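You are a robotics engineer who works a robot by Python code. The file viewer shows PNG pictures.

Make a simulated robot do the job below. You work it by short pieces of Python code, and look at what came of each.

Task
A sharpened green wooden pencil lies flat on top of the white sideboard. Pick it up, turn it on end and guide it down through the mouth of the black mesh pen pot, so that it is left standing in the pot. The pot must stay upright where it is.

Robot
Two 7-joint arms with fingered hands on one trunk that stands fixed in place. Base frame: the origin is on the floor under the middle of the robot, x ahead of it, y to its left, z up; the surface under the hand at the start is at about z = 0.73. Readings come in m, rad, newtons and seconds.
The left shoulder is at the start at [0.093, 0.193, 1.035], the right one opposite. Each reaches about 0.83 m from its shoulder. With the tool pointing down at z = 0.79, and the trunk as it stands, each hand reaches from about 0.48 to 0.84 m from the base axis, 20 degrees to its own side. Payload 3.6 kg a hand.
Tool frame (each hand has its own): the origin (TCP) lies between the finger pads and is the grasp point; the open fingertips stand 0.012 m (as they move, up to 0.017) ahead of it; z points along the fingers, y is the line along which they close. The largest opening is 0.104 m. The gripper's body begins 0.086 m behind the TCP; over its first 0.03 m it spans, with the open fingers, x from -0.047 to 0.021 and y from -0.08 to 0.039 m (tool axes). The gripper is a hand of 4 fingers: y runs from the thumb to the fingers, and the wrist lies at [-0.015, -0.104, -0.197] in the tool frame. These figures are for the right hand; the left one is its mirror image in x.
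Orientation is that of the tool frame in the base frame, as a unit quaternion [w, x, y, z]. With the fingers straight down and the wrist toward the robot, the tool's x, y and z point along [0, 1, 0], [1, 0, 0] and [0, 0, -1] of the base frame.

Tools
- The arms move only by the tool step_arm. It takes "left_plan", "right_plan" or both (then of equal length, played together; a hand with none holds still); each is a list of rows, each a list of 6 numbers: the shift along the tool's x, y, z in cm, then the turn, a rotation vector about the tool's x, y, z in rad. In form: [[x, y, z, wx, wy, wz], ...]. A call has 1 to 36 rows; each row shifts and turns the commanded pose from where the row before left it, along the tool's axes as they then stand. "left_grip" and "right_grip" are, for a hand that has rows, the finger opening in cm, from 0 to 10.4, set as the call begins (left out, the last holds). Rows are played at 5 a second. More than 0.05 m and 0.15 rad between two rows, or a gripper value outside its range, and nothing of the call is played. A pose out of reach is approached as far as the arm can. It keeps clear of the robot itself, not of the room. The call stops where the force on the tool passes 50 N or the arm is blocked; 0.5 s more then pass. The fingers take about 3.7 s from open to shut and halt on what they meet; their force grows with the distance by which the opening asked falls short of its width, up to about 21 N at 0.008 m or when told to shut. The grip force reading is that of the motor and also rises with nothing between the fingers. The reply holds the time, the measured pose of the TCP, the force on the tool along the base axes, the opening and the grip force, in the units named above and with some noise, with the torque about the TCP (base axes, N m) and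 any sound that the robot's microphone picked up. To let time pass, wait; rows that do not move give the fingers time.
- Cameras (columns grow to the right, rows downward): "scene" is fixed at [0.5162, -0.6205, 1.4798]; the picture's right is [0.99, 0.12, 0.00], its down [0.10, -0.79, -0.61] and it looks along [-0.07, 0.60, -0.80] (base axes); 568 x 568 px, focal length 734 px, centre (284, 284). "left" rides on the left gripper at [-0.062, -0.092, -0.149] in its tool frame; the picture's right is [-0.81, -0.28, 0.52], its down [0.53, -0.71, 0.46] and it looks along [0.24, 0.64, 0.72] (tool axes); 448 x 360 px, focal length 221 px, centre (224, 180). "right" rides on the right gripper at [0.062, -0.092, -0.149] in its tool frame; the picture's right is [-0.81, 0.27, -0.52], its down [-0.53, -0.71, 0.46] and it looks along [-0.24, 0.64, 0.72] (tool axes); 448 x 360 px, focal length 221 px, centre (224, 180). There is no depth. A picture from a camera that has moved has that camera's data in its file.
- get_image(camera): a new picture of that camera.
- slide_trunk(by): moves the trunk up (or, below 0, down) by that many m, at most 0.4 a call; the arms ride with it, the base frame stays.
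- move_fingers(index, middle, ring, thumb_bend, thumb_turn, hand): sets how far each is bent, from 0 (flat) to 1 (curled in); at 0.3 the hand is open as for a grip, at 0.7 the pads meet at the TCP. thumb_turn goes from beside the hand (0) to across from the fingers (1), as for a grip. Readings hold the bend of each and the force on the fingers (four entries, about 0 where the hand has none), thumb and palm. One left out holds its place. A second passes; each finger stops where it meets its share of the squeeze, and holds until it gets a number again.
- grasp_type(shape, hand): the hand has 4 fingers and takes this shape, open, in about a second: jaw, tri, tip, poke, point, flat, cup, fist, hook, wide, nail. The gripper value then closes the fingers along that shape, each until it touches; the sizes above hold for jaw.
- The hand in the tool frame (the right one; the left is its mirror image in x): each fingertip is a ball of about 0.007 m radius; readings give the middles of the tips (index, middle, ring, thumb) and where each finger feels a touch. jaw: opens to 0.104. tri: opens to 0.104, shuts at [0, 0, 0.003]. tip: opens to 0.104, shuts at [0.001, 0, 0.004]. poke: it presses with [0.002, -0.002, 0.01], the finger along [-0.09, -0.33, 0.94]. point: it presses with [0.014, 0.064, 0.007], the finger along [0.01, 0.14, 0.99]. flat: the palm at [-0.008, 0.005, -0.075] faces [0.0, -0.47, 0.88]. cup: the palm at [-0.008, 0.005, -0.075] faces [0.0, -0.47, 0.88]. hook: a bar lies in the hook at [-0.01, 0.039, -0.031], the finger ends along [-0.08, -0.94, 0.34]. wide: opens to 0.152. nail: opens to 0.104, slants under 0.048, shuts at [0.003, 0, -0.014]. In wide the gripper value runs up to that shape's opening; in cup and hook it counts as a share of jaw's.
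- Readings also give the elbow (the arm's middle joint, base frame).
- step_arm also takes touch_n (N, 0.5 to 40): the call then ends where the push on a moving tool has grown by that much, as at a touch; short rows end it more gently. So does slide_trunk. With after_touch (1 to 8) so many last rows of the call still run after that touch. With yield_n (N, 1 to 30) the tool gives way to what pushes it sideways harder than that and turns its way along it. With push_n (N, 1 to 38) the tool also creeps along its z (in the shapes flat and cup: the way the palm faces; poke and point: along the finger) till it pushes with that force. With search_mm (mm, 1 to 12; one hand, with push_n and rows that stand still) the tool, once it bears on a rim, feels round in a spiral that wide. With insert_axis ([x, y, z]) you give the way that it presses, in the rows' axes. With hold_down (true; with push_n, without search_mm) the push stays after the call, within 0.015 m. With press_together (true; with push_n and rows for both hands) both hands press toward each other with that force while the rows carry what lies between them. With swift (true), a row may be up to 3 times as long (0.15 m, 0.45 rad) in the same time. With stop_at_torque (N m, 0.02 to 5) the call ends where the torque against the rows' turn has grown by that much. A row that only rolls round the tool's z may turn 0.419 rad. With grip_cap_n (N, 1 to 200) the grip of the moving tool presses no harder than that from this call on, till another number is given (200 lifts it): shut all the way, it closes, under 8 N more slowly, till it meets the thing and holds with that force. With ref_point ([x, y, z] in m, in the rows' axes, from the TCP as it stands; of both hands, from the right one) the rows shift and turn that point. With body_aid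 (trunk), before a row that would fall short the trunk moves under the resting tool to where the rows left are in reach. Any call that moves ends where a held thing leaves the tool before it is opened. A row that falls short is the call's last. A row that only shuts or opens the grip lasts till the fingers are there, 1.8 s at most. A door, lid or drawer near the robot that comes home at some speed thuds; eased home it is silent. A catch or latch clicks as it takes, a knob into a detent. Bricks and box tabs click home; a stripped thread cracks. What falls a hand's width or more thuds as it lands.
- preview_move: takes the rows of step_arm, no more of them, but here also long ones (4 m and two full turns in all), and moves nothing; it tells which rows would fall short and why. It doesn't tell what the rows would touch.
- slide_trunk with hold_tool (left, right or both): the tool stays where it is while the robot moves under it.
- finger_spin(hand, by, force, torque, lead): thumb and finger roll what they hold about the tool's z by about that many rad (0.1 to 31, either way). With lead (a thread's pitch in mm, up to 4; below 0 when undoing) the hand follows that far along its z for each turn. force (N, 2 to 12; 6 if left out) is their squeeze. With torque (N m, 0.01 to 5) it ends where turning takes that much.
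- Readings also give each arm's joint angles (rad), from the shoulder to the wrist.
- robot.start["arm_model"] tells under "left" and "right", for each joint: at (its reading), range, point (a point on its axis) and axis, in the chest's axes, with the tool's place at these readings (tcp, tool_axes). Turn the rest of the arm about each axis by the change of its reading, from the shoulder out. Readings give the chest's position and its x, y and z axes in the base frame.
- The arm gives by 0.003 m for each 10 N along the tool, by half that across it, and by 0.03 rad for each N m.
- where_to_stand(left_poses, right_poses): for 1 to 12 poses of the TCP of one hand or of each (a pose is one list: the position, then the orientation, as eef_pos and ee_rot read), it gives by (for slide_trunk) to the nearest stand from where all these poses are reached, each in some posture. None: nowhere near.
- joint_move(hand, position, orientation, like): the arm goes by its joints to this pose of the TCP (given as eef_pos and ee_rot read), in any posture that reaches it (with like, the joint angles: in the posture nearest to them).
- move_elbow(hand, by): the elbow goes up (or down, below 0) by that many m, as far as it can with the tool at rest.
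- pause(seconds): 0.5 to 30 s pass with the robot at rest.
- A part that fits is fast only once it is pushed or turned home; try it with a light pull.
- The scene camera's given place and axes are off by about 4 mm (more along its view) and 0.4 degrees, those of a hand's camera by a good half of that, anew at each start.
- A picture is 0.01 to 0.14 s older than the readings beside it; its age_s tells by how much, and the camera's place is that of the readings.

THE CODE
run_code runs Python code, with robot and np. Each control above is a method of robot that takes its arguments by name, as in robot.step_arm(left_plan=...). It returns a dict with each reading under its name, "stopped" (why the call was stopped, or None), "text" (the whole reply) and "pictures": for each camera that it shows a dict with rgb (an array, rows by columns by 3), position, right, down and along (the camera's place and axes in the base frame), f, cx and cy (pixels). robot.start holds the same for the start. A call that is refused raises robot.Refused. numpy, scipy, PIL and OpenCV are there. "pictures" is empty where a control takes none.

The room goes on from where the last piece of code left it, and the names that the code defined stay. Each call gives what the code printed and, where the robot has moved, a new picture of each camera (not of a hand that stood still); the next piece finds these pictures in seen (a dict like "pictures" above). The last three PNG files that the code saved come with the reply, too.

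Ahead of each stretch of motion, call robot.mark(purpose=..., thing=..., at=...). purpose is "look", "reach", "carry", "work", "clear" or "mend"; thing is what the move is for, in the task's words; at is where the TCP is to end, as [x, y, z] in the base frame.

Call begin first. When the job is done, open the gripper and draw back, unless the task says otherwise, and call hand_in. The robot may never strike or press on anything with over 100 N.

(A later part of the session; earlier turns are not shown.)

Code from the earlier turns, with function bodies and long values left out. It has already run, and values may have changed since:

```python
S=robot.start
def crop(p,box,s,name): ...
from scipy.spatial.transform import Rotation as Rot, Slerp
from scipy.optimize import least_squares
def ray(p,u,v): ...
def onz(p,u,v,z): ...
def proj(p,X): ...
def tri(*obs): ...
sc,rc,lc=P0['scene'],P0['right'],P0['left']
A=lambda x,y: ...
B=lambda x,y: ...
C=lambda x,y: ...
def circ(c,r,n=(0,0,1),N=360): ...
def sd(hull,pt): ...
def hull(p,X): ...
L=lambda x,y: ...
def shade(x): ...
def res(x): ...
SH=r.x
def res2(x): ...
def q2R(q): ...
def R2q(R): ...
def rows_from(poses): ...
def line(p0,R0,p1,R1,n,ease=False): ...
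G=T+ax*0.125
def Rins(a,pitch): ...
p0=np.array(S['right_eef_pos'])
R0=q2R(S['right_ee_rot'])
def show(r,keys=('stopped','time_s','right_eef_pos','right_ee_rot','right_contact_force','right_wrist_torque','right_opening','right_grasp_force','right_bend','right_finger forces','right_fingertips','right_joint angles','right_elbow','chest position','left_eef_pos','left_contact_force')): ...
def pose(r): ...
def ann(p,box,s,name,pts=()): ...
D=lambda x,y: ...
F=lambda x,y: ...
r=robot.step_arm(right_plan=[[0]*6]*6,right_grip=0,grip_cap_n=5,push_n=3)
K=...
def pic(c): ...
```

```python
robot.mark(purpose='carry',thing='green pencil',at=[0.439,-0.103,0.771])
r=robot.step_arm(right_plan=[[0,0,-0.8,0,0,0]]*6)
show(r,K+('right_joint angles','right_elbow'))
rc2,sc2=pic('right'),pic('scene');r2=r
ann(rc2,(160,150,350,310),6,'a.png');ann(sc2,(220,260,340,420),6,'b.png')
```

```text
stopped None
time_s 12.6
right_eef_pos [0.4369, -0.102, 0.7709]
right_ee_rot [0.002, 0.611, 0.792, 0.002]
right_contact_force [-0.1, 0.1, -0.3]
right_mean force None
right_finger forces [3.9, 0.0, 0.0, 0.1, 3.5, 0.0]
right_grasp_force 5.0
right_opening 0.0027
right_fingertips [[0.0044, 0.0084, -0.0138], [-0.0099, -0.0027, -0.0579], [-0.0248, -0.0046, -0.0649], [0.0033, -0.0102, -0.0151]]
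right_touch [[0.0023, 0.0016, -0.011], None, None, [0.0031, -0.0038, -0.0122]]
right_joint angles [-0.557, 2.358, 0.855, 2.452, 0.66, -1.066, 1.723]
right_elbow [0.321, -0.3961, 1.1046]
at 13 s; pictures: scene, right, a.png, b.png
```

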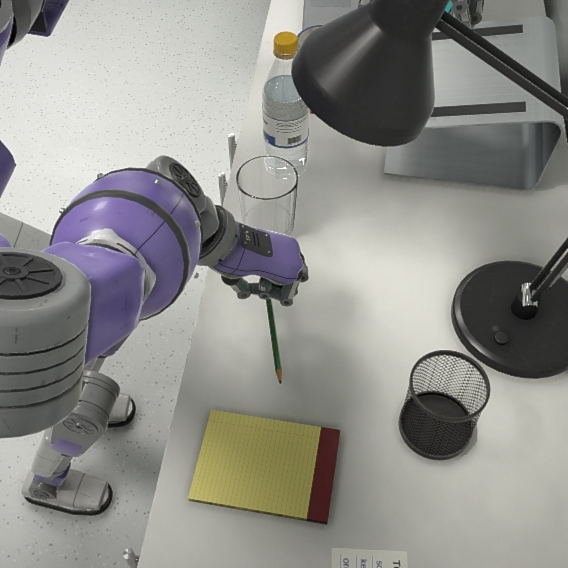

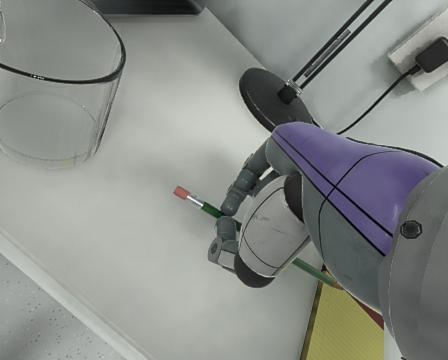

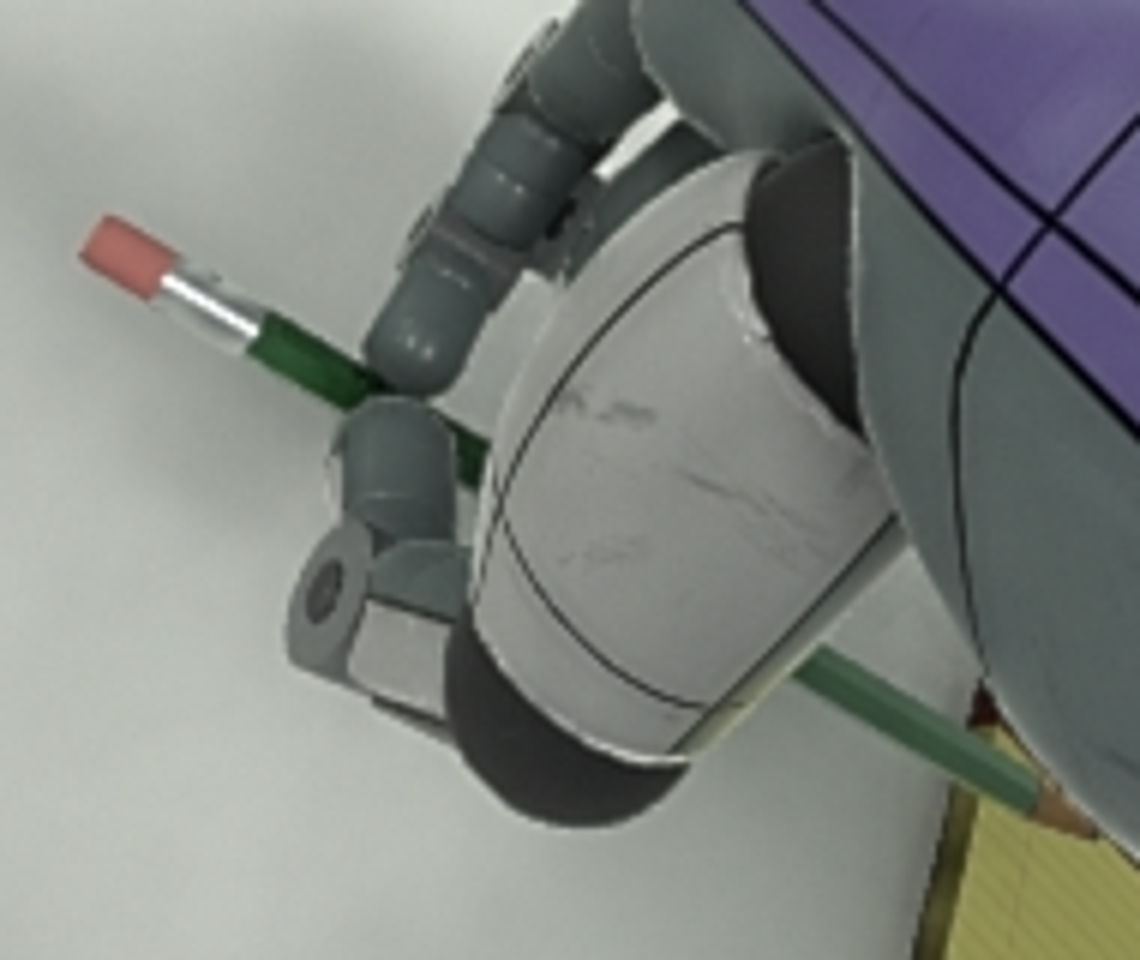

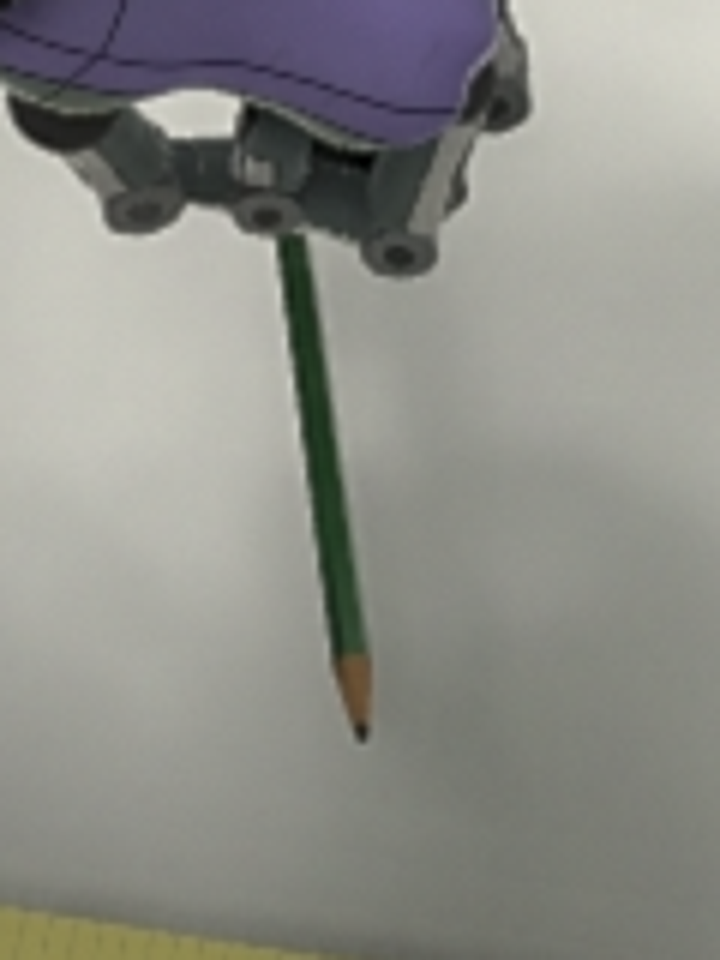

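```python
p2,R2=pose(r2)
tool=lambda X:R2.inv().apply(np.array(X)-p2)
D=lambda x,y:(rc2,160+x/6,150+y/6)
F=lambda x,y:(sc2,220+x/6,260+y/6)
X,e=tri(D(1040,803),F(352,656));print('cone',tool(X),e)
cone=tool(X)
def ontool(obs,axis,val):
    o,d=ray(*obs);o=tool(o);d=R2.inv().apply(d);return o+d*(val-o[axis])/d[axis]
print('tip',ontool(F(363,743),2,cone[2]),'eraser',ontool(D(93,235),2,-0.0105))
for n,f in dict(DIP=(268,215),PIP=(398,255),PIPedge=(400,278),DIPedge=(268,236),shell=(430,148),shell2=(260,95),shell3=(70,112)).items():
    print(n,[ontool(F(*f),0,x) for x in (-0.033,-0.038,-0.045)])
print('thumb joint',ontool(F(140,210),0,-0.006))
# rim inner radius
print(np.linalg.norm(onz(*A(770,487),0.822)-onz(*A(1068,519),0.822))/2)
ann(sc,(90,320,340,510),5,'a.png',list(p0+R0.apply(S['right_fingertips']))+[p0+R0.apply([-0.015,-0.104,-0.197])])
```

```text
cone [-0.113  -0.0046 -0.0144] [0.0002, 0.0002]
tip [-0.1311 -0.0048 -0.0144] eraser [ 0.0479 -0.0029 -0.0105]
DIP [array([-0.033 , -0.0093, -0.0433]), array([-0.038 , -0.0098, -0.0501]), array([-0.045 , -0.0104, -0.0596])]
PIP [array([-0.033 ,  0.0152, -0.0257]), array([-0.038 ,  0.0146, -0.0326]), array([-0.045 ,  0.0136, -0.0424])]
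PIPedge [array([-0.033 ,  0.0156, -0.018 ]), array([-0.038 ,  0.0149, -0.0251]), array([-0.045,  0.014, -0.035])]
DIPedge [array([-0.033 , -0.0095, -0.0366]), array([-0.038 , -0.0099, -0.0435]), array([-0.045 , -0.0105, -0.0531])]
shell [array([-0.033 ,  0.0213, -0.0584]), array([-0.038 ,  0.0206, -0.065 ]), array([-0.045 ,  0.0196, -0.0743])]
shell2 [array([-0.033 , -0.0098, -0.08  ]), array([-0.038 , -0.0102, -0.0864]), array([-0.045 , -0.0108, -0.0954])]
shell3 [array([-0.033 , -0.0443, -0.0812]), array([-0.038 , -0.0443, -0.0877]), array([-0.045 , -0.0444, -0.0966])]
thumb joint [-0.006  -0.0322 -0.013 ]
0.037616978793929806
at 13 s; pictures: a.png
```

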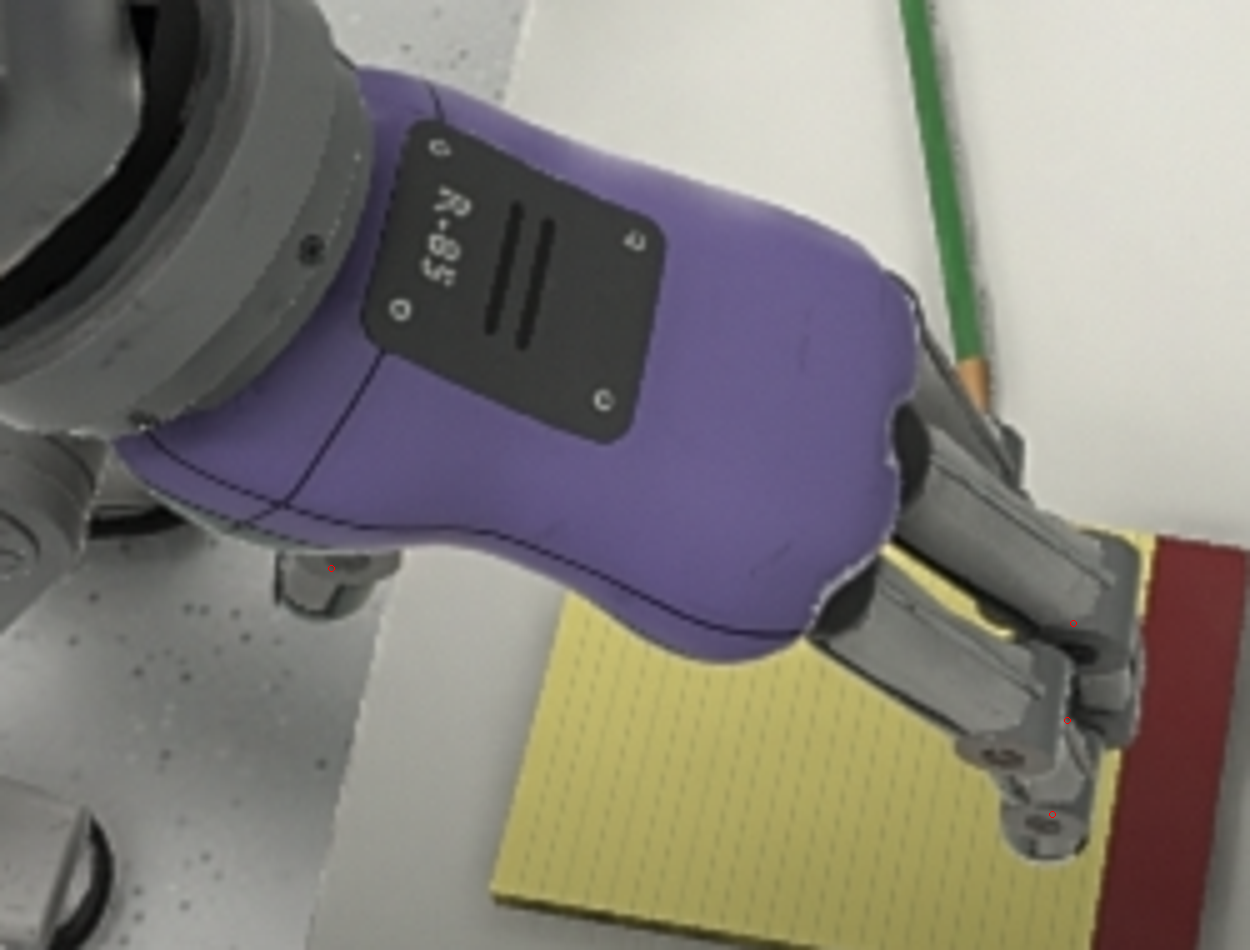

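```python
tipT=np.array([-0.130,-0.0048,-0.0135]);erT=np.array([0.047,-0.001,-0.0105]);uT=(erT-tipT)/np.linalg.norm(erT-tipT)
PC=np.array([0.640,-0.2308]);RIMZ=0.823;FLZ=0.733
def seg(a,b,r,n=8): return [np.r_[np.array(a)+(np.array(b)-a)*t,r] for t in np.linspace(0,1,n)]
H=np.array(seg([-0.03,0.015,-0.033],[-0.03,0.018,-0.08],0.010)+seg([-0.03,0.015,-0.033],[-0.028,-0.01,-0.048],0.010)
 +seg([-0.037,0.025,-0.085],[-0.037,-0.01,-0.1],0.011)+seg([-0.037,-0.01,-0.1],[-0.037,-0.05,-0.11],0.011)+seg([-0.037,0.025,-0.085],[-0.037,0.0,-0.13],0.011)
 +seg([0,-0.03,-0.015],[-0.005,-0.04,-0.08],0.015))
rim=circ([*PC,RIMZ],0.0395,N=120)
def clear(p,R):
    X=p+R.apply(H[:,:3]);d=np.linalg.norm(X[:,None]-rim[None],axis=2).min(1)-H[:,3]-0.002;return d.min()
def final(a,th,phi,off):
    Rb=Rins(a,0);u=Rb.apply(uT);Rb=Rot.align_vectors([[0,0,1.]],[u])[0]*Rb
    h=np.array([np.cos(np.radians(a+phi)),np.sin(np.radians(a+phi)),0])
    R=Rot.from_rotvec(np.cross([0,0,1.],h)*np.radians(th))*Rb
    tip=np.r_[PC,FLZ]+h*(off-0.09*np.tan(np.radians(th)))
    return tip-R.apply(tipT),R,tip
for th in (8,15):
  for phi in range(0,360,30):
    p,R,tip=final(50,th,phi,0.028)
    print(th,phi,round(clear(p,R),4),p,'wrist',p+R.apply([-0.015,-0.104,-0.197]))
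for th in (0,10,15):
  for off in (-0.02,-0.01,0,0.01):
    p,R,tip=final(50,th,25,off);print(th,off,round(clear(p,R),4),p+R.apply([-0.015,-0.104,-0.197]))
```

```text
8 0 0.0039 [ 0.6702 -0.1979  0.8604] wrist [ 0.4638 -0.2827  0.8675]
8 30 0.003 [ 0.6546 -0.1905  0.8608] wrist [ 0.4485 -0.2763  0.8569]
8 60 -0.0001 [ 0.6374 -0.192   0.8615] wrist [ 0.4325 -0.2787  0.8423]
8 90 -0.0018 [ 0.6231 -0.2019  0.8623] wrist [ 0.4203 -0.2885  0.8275]
8 120 -0.0027 [ 0.6158 -0.2176  0.863 ] wrist [ 0.4146 -0.3025  0.8165]
8 150 -0.0015 [ 0.6172 -0.2349  0.8635] wrist [ 0.4161 -0.3173  0.8122]
8 180 0.0031 [ 0.6272 -0.2492  0.8636] wrist [ 0.4245 -0.3296  0.8158]
8 210 0.0057 [ 0.643  -0.2565  0.8632] wrist [ 0.4379 -0.3366  0.8264]
8 240 0.0032 [ 0.6603 -0.2549  0.8626] wrist [ 0.4534 -0.3362  0.841 ]
8 270 -0.0016 [ 0.6744 -0.2449  0.8617] wrist [ 0.4672 -0.3278  0.8558]
8 300 -0.0028 [ 0.6817 -0.2292  0.861 ] wrist [ 0.4749 -0.3131  0.8668]
8 330 0.0005 [ 0.6802 -0.212   0.8605] wrist [ 0.4737 -0.2963  0.8711]
15 0 0.0085 [ 0.6727 -0.1949  0.8559] wrist [ 0.4678 -0.2779  0.887 ]
15 30 0.0082 [ 0.6553 -0.1867  0.8566] wrist [ 0.4492 -0.272   0.8674]
15 60 -0.0011 [ 0.636  -0.1882  0.8578] wrist [ 0.4319 -0.277   0.8402]
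15 90 -0.0038 [ 0.6199 -0.1992  0.8594] wrist [ 0.4209 -0.289   0.8127]
15 120 -0.005 [ 0.6115 -0.2169  0.8608] wrist [ 0.4173 -0.303   0.7922]
15 150 -0.0036 [ 0.6131 -0.2364  0.8616] wrist [ 0.4194 -0.3161  0.7843]
15 180 0.0018 [ 0.6244 -0.2525  0.8618] wrist [ 0.4263 -0.3274  0.791 ]
15 210 0.0047 [ 0.6422 -0.2608  0.8611] wrist [ 0.438  -0.3356  0.8106]
15 240 0.0018 [ 0.6617 -0.2589  0.8599] wrist [ 0.454  -0.3377  0.8378]
15 270 -0.0037 [ 0.6776 -0.2476  0.8583] wrist [ 0.4704 -0.3305  0.8653]
15 300 -0.0052 [ 0.6856 -0.2299  0.8569] wrist [ 0.4808 -0.3142  0.8857]
15 330 -0.0008 [ 0.6838 -0.2107  0.8561] wrist [ 0.4801 -0.294   0.8937]
0 -0.02 0.0007 [ 0.4378 -0.3268  0.8427]
0 -0.01 -0.0017 [ 0.4404 -0.3172  0.8427]
0 0 -0.0021 [ 0.443  -0.3075  0.8427]
0 0.01 -0.002 [ 0.4456 -0.2979  0.8427]
10 -0.02 0.0024 [ 0.4391 -0.3219  0.8628]
10 -0.01 0.0018 [ 0.4417 -0.3123  0.8628]
10 0 0.0033 [ 0.4443 -0.3026  0.8628]
10 0.01 0.0051 [ 0.4469 -0.2929  0.8628]
15 -0.02 0.0025 [ 0.44   -0.3186  0.8714]
15 -0.01 0.0024 [ 0.4426 -0.3089  0.8714]
15 0 0.0043 [ 0.4452 -0.2993  0.8714]
15 0.01 0.0075 [ 0.4478 -0.2896  0.8714]
at 13 s; pictures: none, as the robot has not moved
```

```python
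a_=55
_,Ra,_=final(a_,4,15,0.0)
tipA=np.r_[PC,RIMZ+0.025];pA=tipA-Ra.apply(tipT)
pF,RF,tipF=final(a_,17,15,0.027);print(pA,pF,tipF,clear(pF,RF))
n=22;ts=np.linspace(0,1,n+1);ts=0.3*ts+0.7*(3*ts**2-2*ts**3)
sl=Slerp([0,1],Rot.concatenate([R2,Ra]))
c1=p2+[0.02,-0.04,0.12];c2=pA+[-0.11,0.0,0.02]
path=[((1-t)**3*p2+3*(1-t)**2*t*c1+3*(1-t)*t*t*c2+t**3*pA,sl(min(t,1))) for t in ts]
SX=shade(SH)
for p,R in path:
    tp=p+R.apply(tipT);cam=p+R.apply([0.062,-0.092,-0.149]);w=p+R.apply([-0.015,-0.104,-0.197]);er=p+R.apply(erT);pm=p+R.apply([-0.01,-0.01,-0.1])
    print(tp,round(np.linalg.norm(tp[:2]-PC),3),[round(np.linalg.norm(SX-x,axis=1).min(),3) for x in (cam,w,er,pm)],w)
rows=rows_from(path);ra=np.array(rows);print(np.linalg.norm(ra[:,:3],axis=1).max(),np.linalg.norm(ra[:,3:],axis=1).max())
print(robot.preview_move(right_plan=rows+rows_from([(pA,Ra),(pF,RF)]))['text'])
```

```text
[ 0.6512 -0.2142  0.9772] [ 0.6608 -0.1878  0.8546] [ 0.6398 -0.2313  0.733 ] 0.009958756693638078
[ 0.4652 -0.229   0.7845] 0.175 [np.float64(0.202), np.float64(0.17), np.float64(0.291), np.float64(0.196)] [ 0.339  -0.143   0.9673]
[ 0.4648 -0.2318  0.7876] 0.175 [np.float64(0.196), np.float64(0.169), np.float64(0.283), np.float64(0.19)] [ 0.3386 -0.1494  0.972 ]
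[ 0.4644 -0.2358  0.7919] 0.176 [np.float64(0.188), np.float64(0.169), np.float64(0.271), np.float64(0.182)] [ 0.3381 -0.1585  0.9785]
[ 0.4643 -0.2407  0.7973] 0.176 [np.float64(0.178), np.float64(0.169), np.float64(0.256), np.float64(0.172)] [ 0.3378 -0.1701  0.9864]
[ 0.4648 -0.2462  0.8035] 0.176 [np.float64(0.168), np.float64(0.171), np.float64(0.238), np.float64(0.161)] [ 0.3378 -0.1838  0.9951]
[ 0.4662 -0.2521  0.8102] 0.175 [np.float64(0.157), np.float64(0.175), np.float64(0.218), np.float64(0.151)] [ 0.3382 -0.1992  1.004 ]
[ 0.4686 -0.2581  0.8171] 0.174 [np.float64(0.147), np.float64(0.18), np.float64(0.196), np.float64(0.141)] [ 0.3393 -0.2156  1.0126]
[ 0.4724 -0.2637  0.8241] 0.171 [np.float64(0.14), np.float64(0.187), np.float64(0.173), np.float64(0.134)] [ 0.3413 -0.2327  1.0205]
[ 0.4778 -0.2687  0.8309] 0.167 [np.float64(0.135), np.float64(0.195), np.float64(0.148), np.float64(0.129)] [ 0.3442 -0.2498  1.0272]
[ 0.4847 -0.2728  0.8372] 0.161 [np.float64(0.133), np.float64(0.204), np.float64(0.125), np.float64(0.128)] [ 0.3482 -0.2663  1.0323]
[ 0.4933 -0.2758  0.843 ] 0.153 [np.float64(0.133), np.float64(0.211), np.float64(0.102), np.float64(0.13)] [ 0.3533 -0.2817  1.0355]
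[ 0.5035 -0.2773  0.8479] 0.144 [np.float64(0.136), np.float64(0.218), np.float64(0.082), np.float64(0.134)] [ 0.3595 -0.2954  1.0367]
[ 0.5153 -0.2774  0.8519] 0.133 [np.float64(0.14), np.float64(0.224), np.float64(0.068), np.float64(0.14)] [ 0.3668 -0.3071  1.0358]
[ 0.5283 -0.276   0.8549] 0.121 [np.float64(0.145), np.float64(0.227), np.float64(0.061), np.float64(0.147)] [ 0.3752 -0.3164  1.0329]
[ 0.5423 -0.2731  0.8569] 0.106 [np.float64(0.148), np.float64(0.229), np.float64(0.063), np.float64(0.153)] [ 0.3844 -0.3233  1.028 ]
[ 0.557  -0.269   0.8579] 0.091 [np.float64(0.151), np.float64(0.229), np.float64(0.071), np.float64(0.159)] [ 0.3942 -0.3276  1.0216]
[ 0.5719 -0.2637  0.8578] 0.076 [np.float64(0.153), np.float64(0.228), np.float64(0.082), np.float64(0.164)] [ 0.4044 -0.3297  1.0138]
[ 0.5867 -0.2578  0.857 ] 0.06 [np.float64(0.154), np.float64(0.226), np.float64(0.092), np.float64(0.169)] [ 0.4147 -0.3297  1.0052]
[ 0.6007 -0.2514  0.8555] 0.044 [np.float64(0.154), np.float64(0.223), np.float64(0.103), np.float64(0.173)] [ 0.4246 -0.3281  0.9963]
[ 0.6135 -0.2451  0.8535] 0.03 [np.float64(0.153), np.float64(0.219), np.float64(0.112), np.float64(0.177)] [ 0.4338 -0.3255  0.9876]
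[ 0.6247 -0.2393  0.8515] 0.018 [np.float64(0.153), np.float64(0.217), np.float64(0.12), np.float64(0.179)] [ 0.4419 -0.3223  0.9796]
[ 0.6337 -0.2344  0.8495] 0.007 [np.float64(0.152), np.float64(0.214), np.float64(0.127), np.float64(0.182)] [ 0.4485 -0.3193  0.973 ]
[ 0.64   -0.2308  0.848 ] 0.0 [np.float64(0.152), np.float64(0.212), np.float64(0.131), np.float64(0.183)] [ 0.4532 -0.3169  0.9681]
2.2099838276970805 0.10341912811753344
right hand would fall short: row 20, 21, 22, 23 (row 20: joint 1, 7 at its end (1 is at the shoulder); short by 0.006 m and 0.035 rad; another posture of the arm reaches the last pose; with body_aid the robot looks for a place from which the rows are in reach)
right fingertips at the last pose, as now bent (base frame): [[0.662, -0.204, 0.861], [0.627, -0.235, 0.859], [0.62, -0.245, 0.846], [0.646, -0.195, 0.859]]
at 13 s; pictures: scene
```

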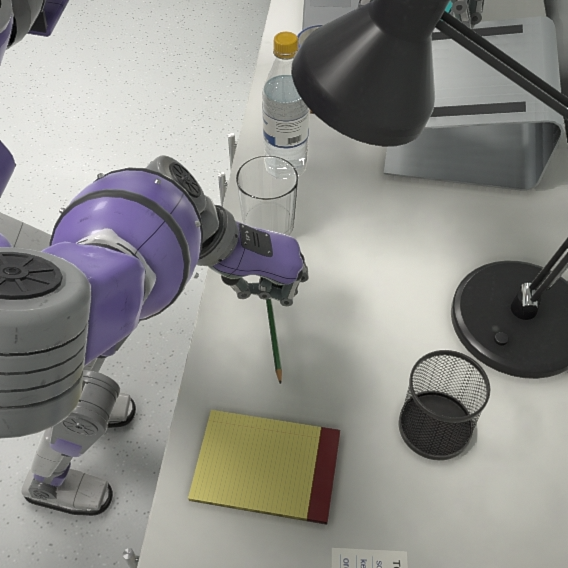

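```python
M=S['arm_model']['right'];Cp=np.array(r2['chest position']);CA=np.array(r2['chest axes']).T
RG=np.array(M['range'])
def fk(q):
    R=np.eye(3);t=np.zeros(3);pts=[]
    for i in range(7):
        pt=np.array(M['point'][i]);a=np.array(M['axis'][i]);a=a/np.linalg.norm(a)
        pts.append(Cp+CA@(R@pt+t))
        Ri=Rot.from_rotvec(a*(q[i]-M['at'][i])).as_matrix()
        t=t+R@(pt-Ri@pt);R=R@Ri
    return Cp+CA@(R@np.array(M['tcp'])+t),Rot.from_matrix(CA@R@np.array(M['tool_axes']).T),np.array(pts)
q2=np.array(r2['right_joint angles'])
f=fk(q2);print(f[0],p2,R2q(f[1]),f[2])
def ik(p,R,q0,ez=None):
    def e(q):
        a,b,pts=fk(q)
        return np.r_[(a-p)*5,(b*R.inv()).as_rotvec(),(q-q0)*0.002,[] if ez is None else [(pts[3][2]-ez)*0.3]]
    s=least_squares(e,q0);return s.x,np.linalg.norm(s.fun[:6])
def mkpath(a,th=4,n=22,c1o=(0.02,-0.06,0.11),c2o=(-0.10,-0.02,0.01)):
    _,Ra,_=final(a,th,15,0.0);pA=tipA-Ra.apply(tipT)
    ts=np.linspace(0,1,n+1);ts=0.3*ts+0.7*(3*ts**2-2*ts**3)
    sl=Slerp([0,1],Rot.concatenate([R2,Ra]));c1=p2+c1o;c2=pA+c2o
    return [((1-t)**3*p2+3*(1-t)**2*t*c1+3*(1-t)*t*t*c2+t**3*pA,sl(min(t,1))) for t in ts]
for a in (15,30,45,60,75,90):
    path=mkpath(a);pF,RF,_=final(a,17,15,0.027)
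    full=path+line(*path[-1],pF,RF,8)[1:]
    print(a,robot.preview_move(right_plan=rows_from(full))['text'].split('\n')[0])
    q=q2.copy()
    for i,(p,R) in enumerate(full):
        q,e=ik(p,R,q)
        if i in (11,22,30): print('   ',i,q,fk(q)[2][3])
```

```text
[ 0.4373 -0.1017  0.7693] [ 0.4369 -0.102   0.7709] [0.0014861365584607346, 0.6114772020474759, 0.791257686110641, 0.002167243676657639] [[ 0.0943 -0.1241  1.0335]
 [ 0.0943 -0.1921  1.0335]
 [ 0.1558 -0.2582  1.0583]
 [ 0.3209 -0.3967  1.1041]
 [ 0.3463 -0.3162  1.057 ]
 [ 0.3391 -0.143   0.966 ]
 [ 0.3713 -0.1346  0.9223]]
15 right hand would fall short: row 4, 5, 6, 22, 26, 29 (row 4: joint 4 at its end (1 is at the shoulder); short by 0.008 m and 0.035 rad; another posture of the arm reaches the last pose; with body_aid the robot looks for a place from which the rows are in reach)
    11 [-0.497   1.7532  0.9886  2.5378  0.2468 -1.0138  2.2786] [ 0.174  -0.4945  1.0535]
    22 [-0.8306  2.2348  1.2133  2.0848 -0.0628 -1.556   3.3486] [ 0.3079 -0.4209  1.0467]
    30 [-0.9829  2.3862  1.1254  1.8699 -0.0462 -1.4969  3.3352] [ 0.3387 -0.3868  1.0104]
30 right hand would fall short: row 5, 21, 22 (row 5: joint 4 at its end (1 is at the shoulder); short by 0.015 m and 0.087 rad; another posture of the arm reaches the last pose; with body_aid the robot looks for a place from which the rows are in reach)
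    11 [-0.4295  1.6865  0.9669  2.4694  0.4226 -0.7812  2.0952] [ 0.1546 -0.4992  1.0483]
    22 [-0.7999  2.0708  1.1756  2.1074 -0.1815 -1.1673  3.3644] [ 0.2674 -0.453   1.0465]
    30 [-0.9535  2.2474  1.0794  1.9232 -0.2136 -1.1845  3.3401] [ 0.3095 -0.4192  1.0168]
45 right hand would fall short: row 20, 21, 22 (row 20: joint 1, 7 at its end (1 is at the shoulder); short by 0.007 m and 0.052 rad; another posture of the arm reaches the last pose; with body_aid the robot looks for a place from which the rows are in reach)
    11 [-0.357   1.6582  0.9299  2.3847  0.696  -0.597   1.8229] [ 0.1461 -0.5009  1.0468]
    22 [-0.871   1.9387  1.268   2.0409 -0.3193 -0.7277  3.4001] [ 0.2328 -0.4732  1.0343]
    30 [-1.0195  2.1095  1.1687  1.8994 -0.4093 -0.8053  3.3471] [ 0.2759 -0.4461  1.0075]
60 right hand would fall short: row 20, 21, 23, 28 (row 20: joint 1, 7 at its end (1 is at the shoulder); short by 0.007 m and 0.052 rad; another posture of the arm reaches the last pose; with body_aid the robot looks for a place from which the rows are in reach)
    11 [-0.2812  1.6653  0.875   2.2882  1.0946 -0.4785  1.4299] [ 0.1466 -0.5006  1.0504]
    22 [-1.542   1.9189  2.0868  1.8945 -0.0907 -0.2187  2.9687] [ 0.2098 -0.4767  0.9715]
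    30 [-1.6646  2.0511  2.0125  1.8007 -0.2688 -0.2733  2.8512] [ 0.228  -0.4566  0.9317]
75 every row is in reach
    11 [-0.247   1.7006  0.8473  2.1831  1.583  -0.4483  0.9469] [ 0.1544 -0.4986  1.0583]
    22 [-1.3301  1.9271  1.8617  1.6803  3.2034 -0.2176 -0.2731] [ 0.2223 -0.4747  0.9899]
    30 [-1.5616  2.0386  1.923   1.6342  3.1058 -0.1411 -0.5147] [ 0.2344 -0.4582  0.9455]
90 every row is in reach
    11 [-0.3065  1.7483  0.9094  2.0718  1.9979 -0.5183  0.5276] [ 0.1676 -0.4951  1.0651]
    22 [-0.9996  2.022   1.4443  1.4028  3.3583 -0.6581 -0.3404] [ 0.2559 -0.4602  1.0201]
    30 [-1.207   2.0852  1.4701  1.4035  3.3396 -0.5584 -0.6584] [ 0.266  -0.4494  0.9835]
at 13 s; pictures: scene
```

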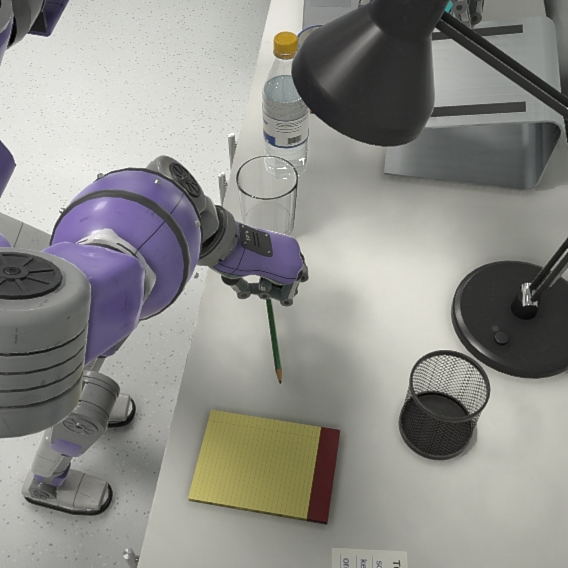

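```python
def marg(q): return min((q-RG[:,0]).min(),(RG[:,1]-q).min())
for a in (0,15,30,70,80,90,100):
    path=mkpath(a);pF,RF,_=final(a,17,15,0.027)
    full=path+line(*path[-1],pF,RF,8)[1:]
    q=q2.copy()
    for i,(p,R) in enumerate(full):
        q,e=ik(p,R,q)
        if i in (22,30):
            best=None;qq=q.copy();z0=fk(q)[2][3][2]
            for ez in np.arange(z0,z0+0.25,0.02):
                qq,e=ik(p,R,qq,ez)
                if e<2e-3 and (best is None or marg(qq)>marg(best)): best=qq.copy()
            print(a,i,round(marg(best),2),best,fk(best)[2][3],fk(best)[2][5])
for a in (80,85,90,95):
    path=mkpath(a,c1o=(0.03,-0.06,0.10));pF,RF,_=final(a,17,15,0.027)
    pB=pF+RF.apply([0.02,-0.02,-0.11])
    full=path+line(*path[-1],pF,RF,8)[1:]+line(pF,RF,pB,RF,4)[1:]
    print(a,robot.preview_move(right_plan=rows_from(full))['text'].split('\n')[0],
      'lamp',min(np.linalg.norm(SX-(p+R.apply(x)),axis=1).min() for p,R in full for x in (erT,[0.062,-0.092,-0.149],[0.02,0.03,-0.04])))
```

```text
0 22 -0.33 [-0.8891  2.4026  1.2917  1.9766  0.0307 -1.8721  3.3362] [ 0.3439 -0.3815  1.0381] [ 0.4621 -0.1268  0.968 ]
0 30 -0.32 [-1.0456  2.5191  1.2233  1.7441  0.079  -1.7485  3.3267] [ 0.3612 -0.3517  0.9952] [ 0.4913 -0.1189  0.8825]
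15 22 -0.35 [-0.8306  2.2348  1.2133  2.0848 -0.0628 -1.556   3.3486] [ 0.3079 -0.4209  1.0467] [ 0.4412 -0.1764  0.968 ]
15 30 -0.33 [-0.9829  2.3862  1.1254  1.8699 -0.0462 -1.4969  3.3352] [ 0.3387 -0.3868  1.0104] [ 0.4674 -0.1613  0.8825]
30 22 -0.36 [-0.7999  2.0708  1.1756  2.1074 -0.1815 -1.1673  3.3644] [ 0.2674 -0.453   1.0465] [ 0.4339 -0.2297  0.968 ]
30 30 -0.34 [-0.9535  2.2474  1.0794  1.9232 -0.2136 -1.1845  3.3401] [ 0.3095 -0.4192  1.0168] [ 0.4553 -0.2083  0.8825]
70 22 -0.34 [-1.4963  1.9291  2.0588  1.7588  2.7807 -0.0776  0.1078] [ 0.2149 -0.4752  0.9746] [ 0.4813 -0.3623  0.9681]
70 30 -0.48 [-1.6363  2.0424  2.0065  1.6972  2.9285 -0.0054 -0.3532] [ 0.229  -0.458   0.9369] [ 0.484  -0.3322  0.8828]
80 22 -0.47 [-1.1557  1.9435  1.6478  1.595   3.3368 -0.3665 -0.3635] [ 0.2322 -0.4721  1.0055] [ 0.5066 -0.3879  0.9681]
80 30 -0.44 [-1.4016  2.0365  1.7211  1.5644  3.3027 -0.2801 -0.6657] [ 0.2447 -0.4579  0.9635] [ 0.504  -0.3578  0.8826]
90 22 -0.5 [-0.9996  2.022   1.4443  1.4028  3.3583 -0.6581 -0.3404] [ 0.2559 -0.4602  1.0201] [ 0.5359 -0.4086  0.9681]
90 30 -0.48 [-1.207   2.0852  1.4701  1.4035  3.3396 -0.5584 -0.6584] [ 0.266  -0.4494  0.9835] [ 0.5281 -0.3795  0.8826]
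100 22 -0.47 [-0.9644  2.1333  1.3803  1.1751  3.3364 -0.9494 -0.2966] [ 0.2847 -0.4407  1.0233] [ 0.5683 -0.424   0.9681]
100 30 -0.43 [-1.1425  2.1694  1.3792  1.2105  3.2937 -0.835  -0.6104] [ 0.2886 -0.4337  0.9879] [ 0.5556 -0.3966  0.8826]
80 every row is in reach lamp 0.07674585253878342
85 every row is in reach lamp 0.07683557078980512
90 every row is in reach lamp 0.0769316526675461
95 every row is in reach lamp 0.0770356769213224
at 13 s; pictures: scene
```

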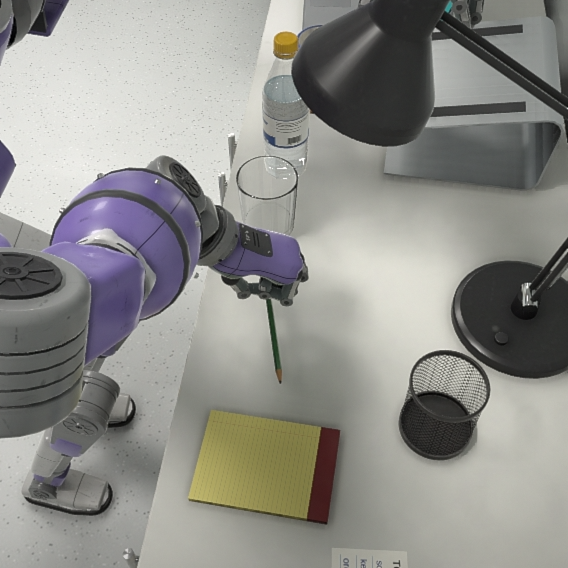

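```python
rng=np.random.default_rng(0)
def sols(p,R,N=40):
    out=[]
    for _ in range(N):
        q0=rng.uniform(RG[:,0],RG[:,1])
        def e(q):
            a,b,pts=fk(q);return np.r_[(a-p)*5,(b*R.inv()).as_rotvec()]
        s=least_squares(e,q0,bounds=(RG[:,0],RG[:,1]),max_nfev=40)
        if np.linalg.norm(s.fun)<3e-3: out.append(s.x)
    return sorted(out,key=lambda q:q[0])
def ikb(p,R,q0):
    def e(q):
        a,b,pts=fk(q);return np.r_[(a-p)*5,(b*R.inv()).as_rotvec(),(q-q0)*0.01]
    s=least_squares(e,np.clip(q0,RG[:,0]+1e-3,RG[:,1]-1e-3),bounds=(RG[:,0],RG[:,1]));return s.x,np.linalg.norm(s.fun[:6])
for a in (80,90):
    path=mkpath(a,c1o=(0.03,-0.06,0.10));pF,RF,_=final(a,17,15,0.027)
    full=path+line(*path[-1],pF,RF,8)[1:]
    q=q2.copy();print(a)
    for i,(p,R) in enumerate(full):
        q,e=ikb(p,R,q)
        if i%2==0: print(i,np.round(q,2),round(e,3),np.round(fk(q)[2][3],3))
print('all solutions at the end')
for q in sols(pF,RF,24): print(np.round(q,2),round(marg(q),2),np.round(fk(q)[2][3],3))
```

```text
80
0 [-0.55  2.36  0.86  2.46  0.66 -1.07  1.72] 0.0 [ 0.32  -0.397  1.105]
2 [-0.51  2.26  0.85  2.46  0.69 -0.99  1.68] 0.0 [ 0.298 -0.419  1.106]
4 [-0.44  2.12  0.83  2.45  0.76 -0.86  1.59] 0.0 [ 0.262 -0.448  1.103]
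6 [-0.35  1.96  0.81  2.41  0.92 -0.71  1.43] 0.0 [ 0.219 -0.473  1.093]
8 [-0.27  1.82  0.8   2.32  1.19 -0.58  1.2 ] 0.0 [ 0.184 -0.489  1.079]
10 [-0.25  1.75  0.82  2.2   1.55 -0.48  0.93] 0.0 [ 0.165 -0.496  1.066]
12 [-0.32  1.73  0.9   2.06  1.95 -0.41  0.63] 0.0 [ 0.162 -0.497  1.06 ]
14 [-0.49  1.75  1.05  1.93  2.39 -0.37  0.31] 0.0 [ 0.172 -0.495  1.055]
16 [-0.71  1.79  1.25  1.81  2.77 -0.35  0.04] 0.0 [ 0.188 -0.491  1.046]
18 [-1.11  1.84  1.67  1.72  2.86 -0.37 -0.01] 0.0 [ 0.205 -0.485  1.017]
20 [-1.15  1.9   1.72  1.66  2.86 -0.35  0.06] 0.056 [ 0.22  -0.478  1.011]
22 [-1.15  1.94  1.72  1.62  2.86 -0.33  0.11] 0.096 [ 0.23  -0.473  1.009]
24 [-1.15  1.95  1.67  1.63  2.86 -0.3   0.04] 0.107 [ 0.233 -0.472  1.006]
26 [-1.15  1.96  1.61  1.63  2.86 -0.27 -0.02] 0.118 [ 0.238 -0.469  1.004]
28 [-1.15  1.99  1.55  1.63  2.86 -0.23 -0.08] 0.129 [ 0.243 -0.466  1.001]
30 [-1.15  2.01  1.5   1.63  2.86 -0.19 -0.14] 0.142 [ 0.25  -0.462  0.998]
90
0 [-0.55  2.36  0.86  2.46  0.66 -1.07  1.72] 0.0 [ 0.32  -0.397  1.105]
2 [-0.51  2.26  0.85  2.46  0.7  -0.98  1.67] 0.0 [ 0.298 -0.419  1.106]
4 [-0.43  2.12  0.83  2.44  0.79 -0.84  1.55] 0.0 [ 0.261 -0.447  1.105]
6 [-0.33  1.97  0.79  2.38  1.   -0.68  1.35] 0.0 [ 0.22  -0.472  1.097]
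8 [-0.25  1.84  0.79  2.28  1.35 -0.56  1.04] 0.0 [ 0.187 -0.487  1.083]
10 [-0.28  1.77  0.86  2.14  1.79 -0.51  0.68] 0.0 [ 0.172 -0.493  1.07 ]
12 [-0.39  1.76  0.98  1.98  2.22 -0.51  0.35] 0.0 [ 0.174 -0.494  1.063]
14 [-0.55  1.79  1.11  1.82  2.61 -0.53  0.09] 0.0 [ 0.187 -0.491  1.058]
16 [-0.77  1.84  1.31  1.68  2.86 -0.57 -0.07] 0.0 [ 0.205 -0.485  1.045]
18 [-1.15  1.91  1.74  1.56  2.86 -0.62 -0.03] 0.001 [ 0.224 -0.476  1.011]
20 [-1.15  1.98  1.76  1.47  2.86 -0.63  0.04] 0.07 [ 0.242 -0.467  1.007]
22 [-1.15  2.02  1.76  1.42  2.86 -0.64  0.08] 0.113 [ 0.253 -0.461  1.005]
24 [-1.15  2.02  1.7   1.44  2.86 -0.6   0.01] 0.124 [ 0.253 -0.46   1.003]
26 [-1.15  2.03  1.64  1.46  2.86 -0.56 -0.06] 0.135 [ 0.255 -0.459  1.001]
28 [-1.15  2.04  1.58  1.47  2.86 -0.52 -0.13] 0.147 [ 0.258 -0.457  0.999]
30 [-1.15  2.06  1.53  1.48  2.86 -0.47 -0.19] 0.159 [ 0.262 -0.454  0.996]
all solutions at the end
[-0.81  2.18  0.83  1.4  -2.35 -0.68 -1.04] 0.35 [ 0.292 -0.435  1.04 ]
[-0.7   2.26  0.62  1.4  -2.15 -0.76 -1.14] 0.31 [ 0.305 -0.423  1.061]
[-0.55  2.53  0.14  1.4   1.44  1.07  1.86] 0.03 [ 0.344 -0.367  1.106]
[ 1.13  0.54 -0.04  1.4   1.7  -1.07  0.24] 0.94 [ 0.249 -0.351  0.812]
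[ 1.13  0.44  0.07  1.4  -1.55  1.17 -2.89] 0.11 [ 0.255 -0.328  0.802]
[ 1.15  0.63 -0.17  1.4  -1.31  0.96 -2.92] 0.08 [ 0.244 -0.373  0.826]
[ 1.15  0.34  0.2   1.4  -1.68  1.28 -2.9 ] 0.11 [ 0.264 -0.301  0.794]
[ 1.19  0.75 -0.36  1.4   2.02 -0.84  0.16] 0.84 [ 0.241 -0.398  0.849]
[ 2.01  1.05 -1.79  1.4  -2.83 -0.57 -0.73] 0.03 [ 0.27  -0.449  0.993]
[ 2.02  1.05 -1.8   1.4  -2.82 -0.57 -0.74] 0.04 [ 0.27  -0.448  0.994]
[ 2.02 -0.27  1.8   1.4  -0.2  -2.   -0.66] 0.0 [ 0.397 -0.138  0.972]
[ 2.09  1.04 -1.9   1.4   0.42  0.58  2.34] 0.66 [ 0.274 -0.447  1.003]
at 13 s; pictures: none, as the robot has not moved
```

```python
def jsim(q0,q1,verbose=False):
    lam=[];pot=[];zs=[];L_=0;pp=None
    for t in np.linspace(0,1,21):
        p,R,pts=fk(q0+(q1-q0)*t);tp=p+R.apply(tipT)
        ds=[np.linalg.norm(SX-(p+R.apply(x)),axis=1).min() for x in (erT,[0.062,-0.092,-0.149],[0.02,0.03,-0.04],[0.02,0.03,-0.1],[-0.015,-0.104,-0.197])]
        lam.append(ds);pen=np.linspace(tp,p+R.apply(erT),12)
        cyl=np.vstack([circ([*PC,z],0.041,N=40) for z in (0.76,0.79,RIMZ)])
        pot.append(np.linalg.norm(pen[:,None]-cyl[None],axis=2).min());zs.append(tp[2])
        if pp is not None: L_+=np.linalg.norm(p-pp)
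        pp=p
        if verbose: print(round(t,2),np.round(p,3),np.round(tp,3),np.round(ds,3),round(pot[-1],3))
    return np.round(np.min(lam,0),3),round(min(pot),3),round(min(zs),3),round(L_,3)
cands={}
for a in (75,85,95):
    _,Ra,_=final(a,4,15,0.0);pA=np.r_[PC,RIMZ+0.035]-Ra.apply(tipT)
    pF,RF,_=final(a,17,15,0.027)
    for nm,q0,ez in (('C',[-0.7,2.1,0.9,1.5,0.7,0.6,2.2],1.07),('C',[-0.7,2.1,0.9,1.5,0.7,0.6,2.2],1.11),('C',[-0.7,2.1,0.9,1.5,0.7,0.6,2.2],1.15),('A',[1.3,0.8,-0.5,1.5,2.0,-0.8,0.2],0.90)):
        q,e=ik(pA,Ra,np.array(q0),ez);qe=q.copy()
        for p,R in line(pA,Ra,pF,RF,6): qe,e2=ikb(p,R,qe)
        cands[a,nm,ez]=(q,pA,Ra)
        print(a,nm,ez,np.round(q,2),round(marg(q),2),jsim(q2,q),'end',np.round(qe,2),round(marg(qe),2))
```

```text
75 C 1.07 [-0.56  1.98  0.9   1.69  1.09  0.38  2.07] 0.59 (array([0.086, 0.071, 0.128, 0.121, 0.138]), np.float64(0.006), np.float64(0.746), np.float64(0.359)) end [-0.9   2.07  1.03  1.63  1.31  0.37  1.54] 0.25
75 C 1.11 [-0.33  2.1   0.54  1.69  1.35  0.54  1.94] 0.47 (array([0.091, 0.081, 0.135, 0.135, 0.144]), np.float64(0.008), np.float64(0.734), np.float64(0.353)) end [-0.64  2.2   0.61  1.63  1.55  0.57  1.48] 0.37
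75 C 1.15 [-0.21  2.26  0.26  1.69  1.54  0.73  1.89] 0.3 (array([0.094, 0.09 , 0.141, 0.148, 0.151]), np.float64(0.007), np.float64(0.72), np.float64(0.363)) end [-0.52  2.36  0.33  1.63  1.71  0.76  1.49] 0.2
75 A 0.9 [ 1.26  0.98 -0.42  1.69  1.9  -0.46  0.77] 0.83 (array([0.127, 0.129, 0.174, 0.15 , 0.154]), np.float64(0.016), np.float64(0.783), np.float64(0.474)) end [ 1.13  0.89 -0.5   1.63  1.78 -0.4   0.53] 0.88
85 C 1.07 [-0.6   2.04  0.91  1.51  0.7   0.6   2.47] 0.52 (array([0.089, 0.066, 0.13 , 0.117, 0.133]), np.float64(0.003), np.float64(0.749), np.float64(0.376)) end [-0.9   2.11  1.01  1.49  0.78  0.52  2.06] 0.25
85 C 1.11 [-0.39  2.16  0.54  1.51  1.02  0.73  2.28] 0.4 (array([0.098, 0.08 , 0.143, 0.14 , 0.142]), np.float64(0.004), np.float64(0.732), np.float64(0.366)) end [-0.69  2.22  0.64  1.49  1.11  0.66  1.87] 0.34
85 C 1.15 [-0.27  2.35  0.22  1.51  1.31  0.93  2.17] 0.22 (array([0.105, 0.095, 0.153, 0.163, 0.151]), np.float64(0.004), np.float64(0.711), np.float64(0.373)) end [-0.55  2.4   0.3   1.49  1.41  0.87  1.78] 0.16
85 A 0.9 [ 1.34  0.92 -0.42  1.51  2.17 -0.7   0.48] 0.69 (array([0.125, 0.13 , 0.173, 0.154, 0.151]), np.float64(0.013), np.float64(0.783), np.float64(0.52)) end [ 1.18  0.84 -0.47  1.49  2.06 -0.65  0.2 ] 0.8
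95 C 1.07 [-0.65  2.14  0.9   1.3   0.57  0.87  2.62] 0.38 (array([0.09 , 0.064, 0.133, 0.119, 0.129]), np.float64(0.006), np.float64(0.746), np.float64(0.396)) end [-0.89  2.19  0.95  1.31  0.58  0.76  2.26] 0.27
95 C 1.11 [-0.46  2.27  0.5   1.3   0.91  0.99  2.45] 0.29 (array([0.104, 0.084, 0.152, 0.15 , 0.141]), np.float64(0.004), np.float64(0.723), np.float64(0.385)) end [-0.7   2.31  0.56  1.31  0.94  0.89  2.08] 0.25
95 C 1.15 [-0.36  2.51  0.08  1.3   1.31  1.24  2.32] 0.05 (array([0.117, 0.113, 0.167, 0.19 , 0.158]), np.float64(0.007), np.float64(0.688), np.float64(0.402)) end [-0.58  2.55  0.13  1.31  1.35  1.14  1.94] 0.01
95 A 0.9 [ 1.44  0.82 -0.4   1.3   2.23 -0.99  0.35] 0.63 (array([0.125, 0.125, 0.171, 0.151, 0.147]), np.float64(0.01), np.float64(0.78), np.float64(0.597)) end [ 1.26  0.76 -0.43  1.31  2.13 -0.93  0.06] 0.74
at 13 s; pictures: none, as the robot has not moved
```

```python
for a in (75,80):
    path=mkpath(a,c1o=(0.03,-0.06,0.11),c2o=(-0.10,-0.03,0.03))
    _,Ra,_=final(a,4,15,0.0);pA=np.r_[PC,RIMZ+0.035]-Ra.apply(tipT)
    q=q2.copy()
    for i,(p,R) in enumerate(path[:15]):
        q,e=ikb(p,R,q)
        if i in (8,10,12):
            for ez in (1.07,1.10):
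                qt,e=ik(pA,Ra,np.array([-0.7,2.1,0.9,1.5,0.7,0.6,2.2]),ez)
                print(a,i,ez,np.round(q,2),np.round(qt,2),jsim(q,qt))
            qa,e=ik(pA,Ra,np.array([1.3,0.8,-0.5,1.5,2.0,-0.8,0.2]),0.92)
            print('   A',np.round(qa,2),jsim(q,qa))
            if a==80 and i==10: jsim(q,ik(pA,Ra,qt,1.08)[0],True)
```

```text
75 8 1.07 [-0.26  1.8   0.82  2.34  1.17 -0.61  1.24] [-0.56  1.98  0.9   1.69  1.09  0.38  2.07] (array([0.073, 0.114, 0.103, 0.091, 0.197]), np.float64(0.01), np.float64(0.822), np.float64(0.213))
75 8 1.1 [-0.26  1.8   0.82  2.34  1.17 -0.61  1.24] [-0.38  2.06  0.62  1.69  1.29  0.5   1.96] (array([0.076, 0.114, 0.106, 0.092, 0.197]), np.float64(0.005), np.float64(0.814), np.float64(0.216))
   A [ 1.33  1.05 -0.55  1.69  2.05 -0.38  0.69] (array([0.127, 0.134, 0.125, 0.092, 0.198]), np.float64(0.019), np.float64(0.823), np.float64(0.287))
75 10 1.07 [-0.23  1.72  0.84  2.23  1.47 -0.51  1.02] [-0.56  1.98  0.9   1.69  1.09  0.38  2.07] (array([0.077, 0.138, 0.103, 0.104, 0.223]), np.float64(0.024), np.float64(0.84), np.float64(0.166))
75 10 1.1 [-0.23  1.72  0.84  2.23  1.47 -0.51  1.02] [-0.38  2.06  0.62  1.69  1.29  0.5   1.96] (array([0.076, 0.137, 0.103, 0.104, 0.223]), np.float64(0.017), np.float64(0.835), np.float64(0.169))
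   A [ 1.33  1.05 -0.55  1.69  2.05 -0.38  0.69] (array([0.101, 0.143, 0.104, 0.104, 0.223]), np.float64(0.022), np.float64(0.832), np.float64(0.261))
75 12 1.07 [-0.26  1.7   0.89  2.1   1.81 -0.42  0.79] [-0.56  1.98  0.9   1.69  1.09  0.38  2.07] (array([0.076, 0.161, 0.105, 0.134, 0.245]), np.float64(0.034), np.float64(0.851), np.float64(0.138))
75 12 1.1 [-0.26  1.7   0.89  2.1   1.81 -0.42  0.79] [-0.38  2.06  0.62  1.69  1.29  0.5   1.96] (array([0.075, 0.159, 0.105, 0.134, 0.243]), np.float64(0.027), np.float64(0.847), np.float64(0.135))
   A [ 1.33  1.05 -0.55  1.69  2.05 -0.38  0.69] (array([0.076, 0.163, 0.105, 0.134, 0.246]), np.float64(0.023), np.float64(0.837), np.float64(0.258))
80 8 1.07 [-0.25  1.81  0.81  2.32  1.24 -0.6   1.16] [-0.58  2.01  0.9   1.6   0.85  0.48  2.31] (array([0.075, 0.114, 0.103, 0.09 , 0.197]), np.float64(0.013), np.float64(0.826), np.float64(0.211))
80 8 1.1 [-0.25  1.81  0.81  2.32  1.24 -0.6   1.16] [-0.41  2.09  0.62  1.6   1.08  0.58  2.17] (array([0.079, 0.114, 0.107, 0.091, 0.197]), np.float64(0.004), np.float64(0.818), np.float64(0.215))
   A [ 1.37  1.02 -0.56  1.6   2.23 -0.5   0.5 ] (array([0.126, 0.133, 0.126, 0.091, 0.197]), np.float64(0.017), np.float64(0.819), np.float64(0.301))
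80 10 1.07 [-0.23  1.73  0.85  2.19  1.6  -0.52  0.89] [-0.58  2.01  0.9   1.6   0.85  0.48  2.31] (array([0.081, 0.139, 0.103, 0.103, 0.224]), np.float64(0.032), np.float64(0.841), np.float64(0.171))
80 10 1.1 [-0.23  1.73  0.85  2.19  1.6  -0.52  0.89] [-0.41  2.09  0.62  1.6   1.08  0.58  2.17] (array([0.081, 0.138, 0.103, 0.103, 0.223]), np.float64(0.021), np.float64(0.838), np.float64(0.171))
   A [ 1.37  1.02 -0.56  1.6   2.23 -0.5   0.5 ] (array([0.101, 0.144, 0.103, 0.103, 0.224]), np.float64(0.02), np.float64(0.829), np.float64(0.276))
0.0 [ 0.501 -0.181  0.911] [ 0.512 -0.291  0.841] [0.104 0.144 0.103 0.103 0.224] 0.101
0.05 [ 0.516 -0.184  0.915] [ 0.523 -0.292  0.841] [0.095 0.141 0.103 0.111 0.224] 0.092
0.1 [ 0.531 -0.188  0.92 ] [ 0.533 -0.292  0.841] [0.088 0.139 0.105 0.119 0.224] 0.082
0.15 [ 0.544 -0.191  0.924] [ 0.544 -0.292  0.841] [0.084 0.139 0.109 0.127 0.225] 0.074
0.2 [ 0.557 -0.194  0.929] [ 0.554 -0.291  0.841] [0.081 0.139 0.114 0.136 0.226] 0.066
0.25 [ 0.569 -0.198  0.934] [ 0.564 -0.29   0.842] [0.081 0.141 0.12  0.145 0.227] 0.059
0.3 [ 0.58  -0.201  0.94 ] [ 0.574 -0.289  0.843] [0.083 0.143 0.126 0.153 0.229] 0.051
0.35 [ 0.59  -0.204  0.945] [ 0.583 -0.287  0.844] [0.086 0.146 0.132 0.161 0.231] 0.044
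0.4 [ 0.6   -0.206  0.95 ] [ 0.592 -0.285  0.845] [0.091 0.149 0.139 0.168 0.233] 0.038
0.45 [ 0.608 -0.208  0.955] [ 0.601 -0.282  0.847] [0.096 0.153 0.145 0.175 0.235] 0.033
0.5 [ 0.615 -0.21   0.959] [ 0.609 -0.279  0.848] [0.101 0.158 0.15  0.182 0.237] 0.03
0.55 [ 0.622 -0.212  0.964] [ 0.616 -0.275  0.85 ] [0.106 0.162 0.155 0.188 0.24 ] 0.028
0.6 [ 0.628 -0.213  0.968] [ 0.623 -0.271  0.851] [0.109 0.167 0.159 0.193 0.242] 0.028
0.65 [ 0.632 -0.214  0.972] [ 0.628 -0.267  0.853] [0.113 0.172 0.163 0.198 0.245] 0.03
0.7 [ 0.636 -0.215  0.976] [ 0.633 -0.263  0.854] [0.116 0.177 0.166 0.202 0.248] 0.032
0.75 [ 0.639 -0.215  0.979] [ 0.637 -0.258  0.855] [0.119 0.182 0.169 0.206 0.251] 0.035
0.8 [ 0.642 -0.215  0.982] [ 0.64  -0.253  0.857] [0.121 0.187 0.171 0.209 0.254] 0.039
0.85 [ 0.643 -0.214  0.984] [ 0.642 -0.247  0.857] [0.123 0.192 0.172 0.212 0.257] 0.042
0.9 [ 0.644 -0.213  0.986] [ 0.642 -0.242  0.858] [0.125 0.197 0.173 0.214 0.26 ] 0.046
0.95 [ 0.644 -0.212  0.987] [ 0.642 -0.236  0.858] [0.125 0.202 0.174 0.216 0.264] 0.05
1.0 [ 0.643 -0.211  0.987] [ 0.64  -0.231  0.858] [0.126 0.206 0.174 0.217 0.267] 0.054
80 12 1.07 [-0.29  1.72  0.91  2.06  1.98 -0.45  0.62] [-0.58  2.01  0.9   1.6   0.85  0.48  2.31] (array([0.076, 0.163, 0.104, 0.133, 0.248]), np.float64(0.043), np.float64(0.851), np.float64(0.17))
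80 12 1.1 [-0.29  1.72  0.91  2.06  1.98 -0.45  0.62] [-0.41  2.09  0.62  1.6   1.08  0.58  2.17] (array([0.076, 0.162, 0.104, 0.133, 0.247]), np.float64(0.033), np.float64(0.847), np.float64(0.162))
   A [ 1.37  1.02 -0.56  1.6   2.23 -0.5   0.5 ] (array([0.076, 0.165, 0.104, 0.133, 0.248]), np.float64(0.022), np.float64(0.834), np.float64(0.279))
at 13 s; pictures: none, as the robot has not moved
```

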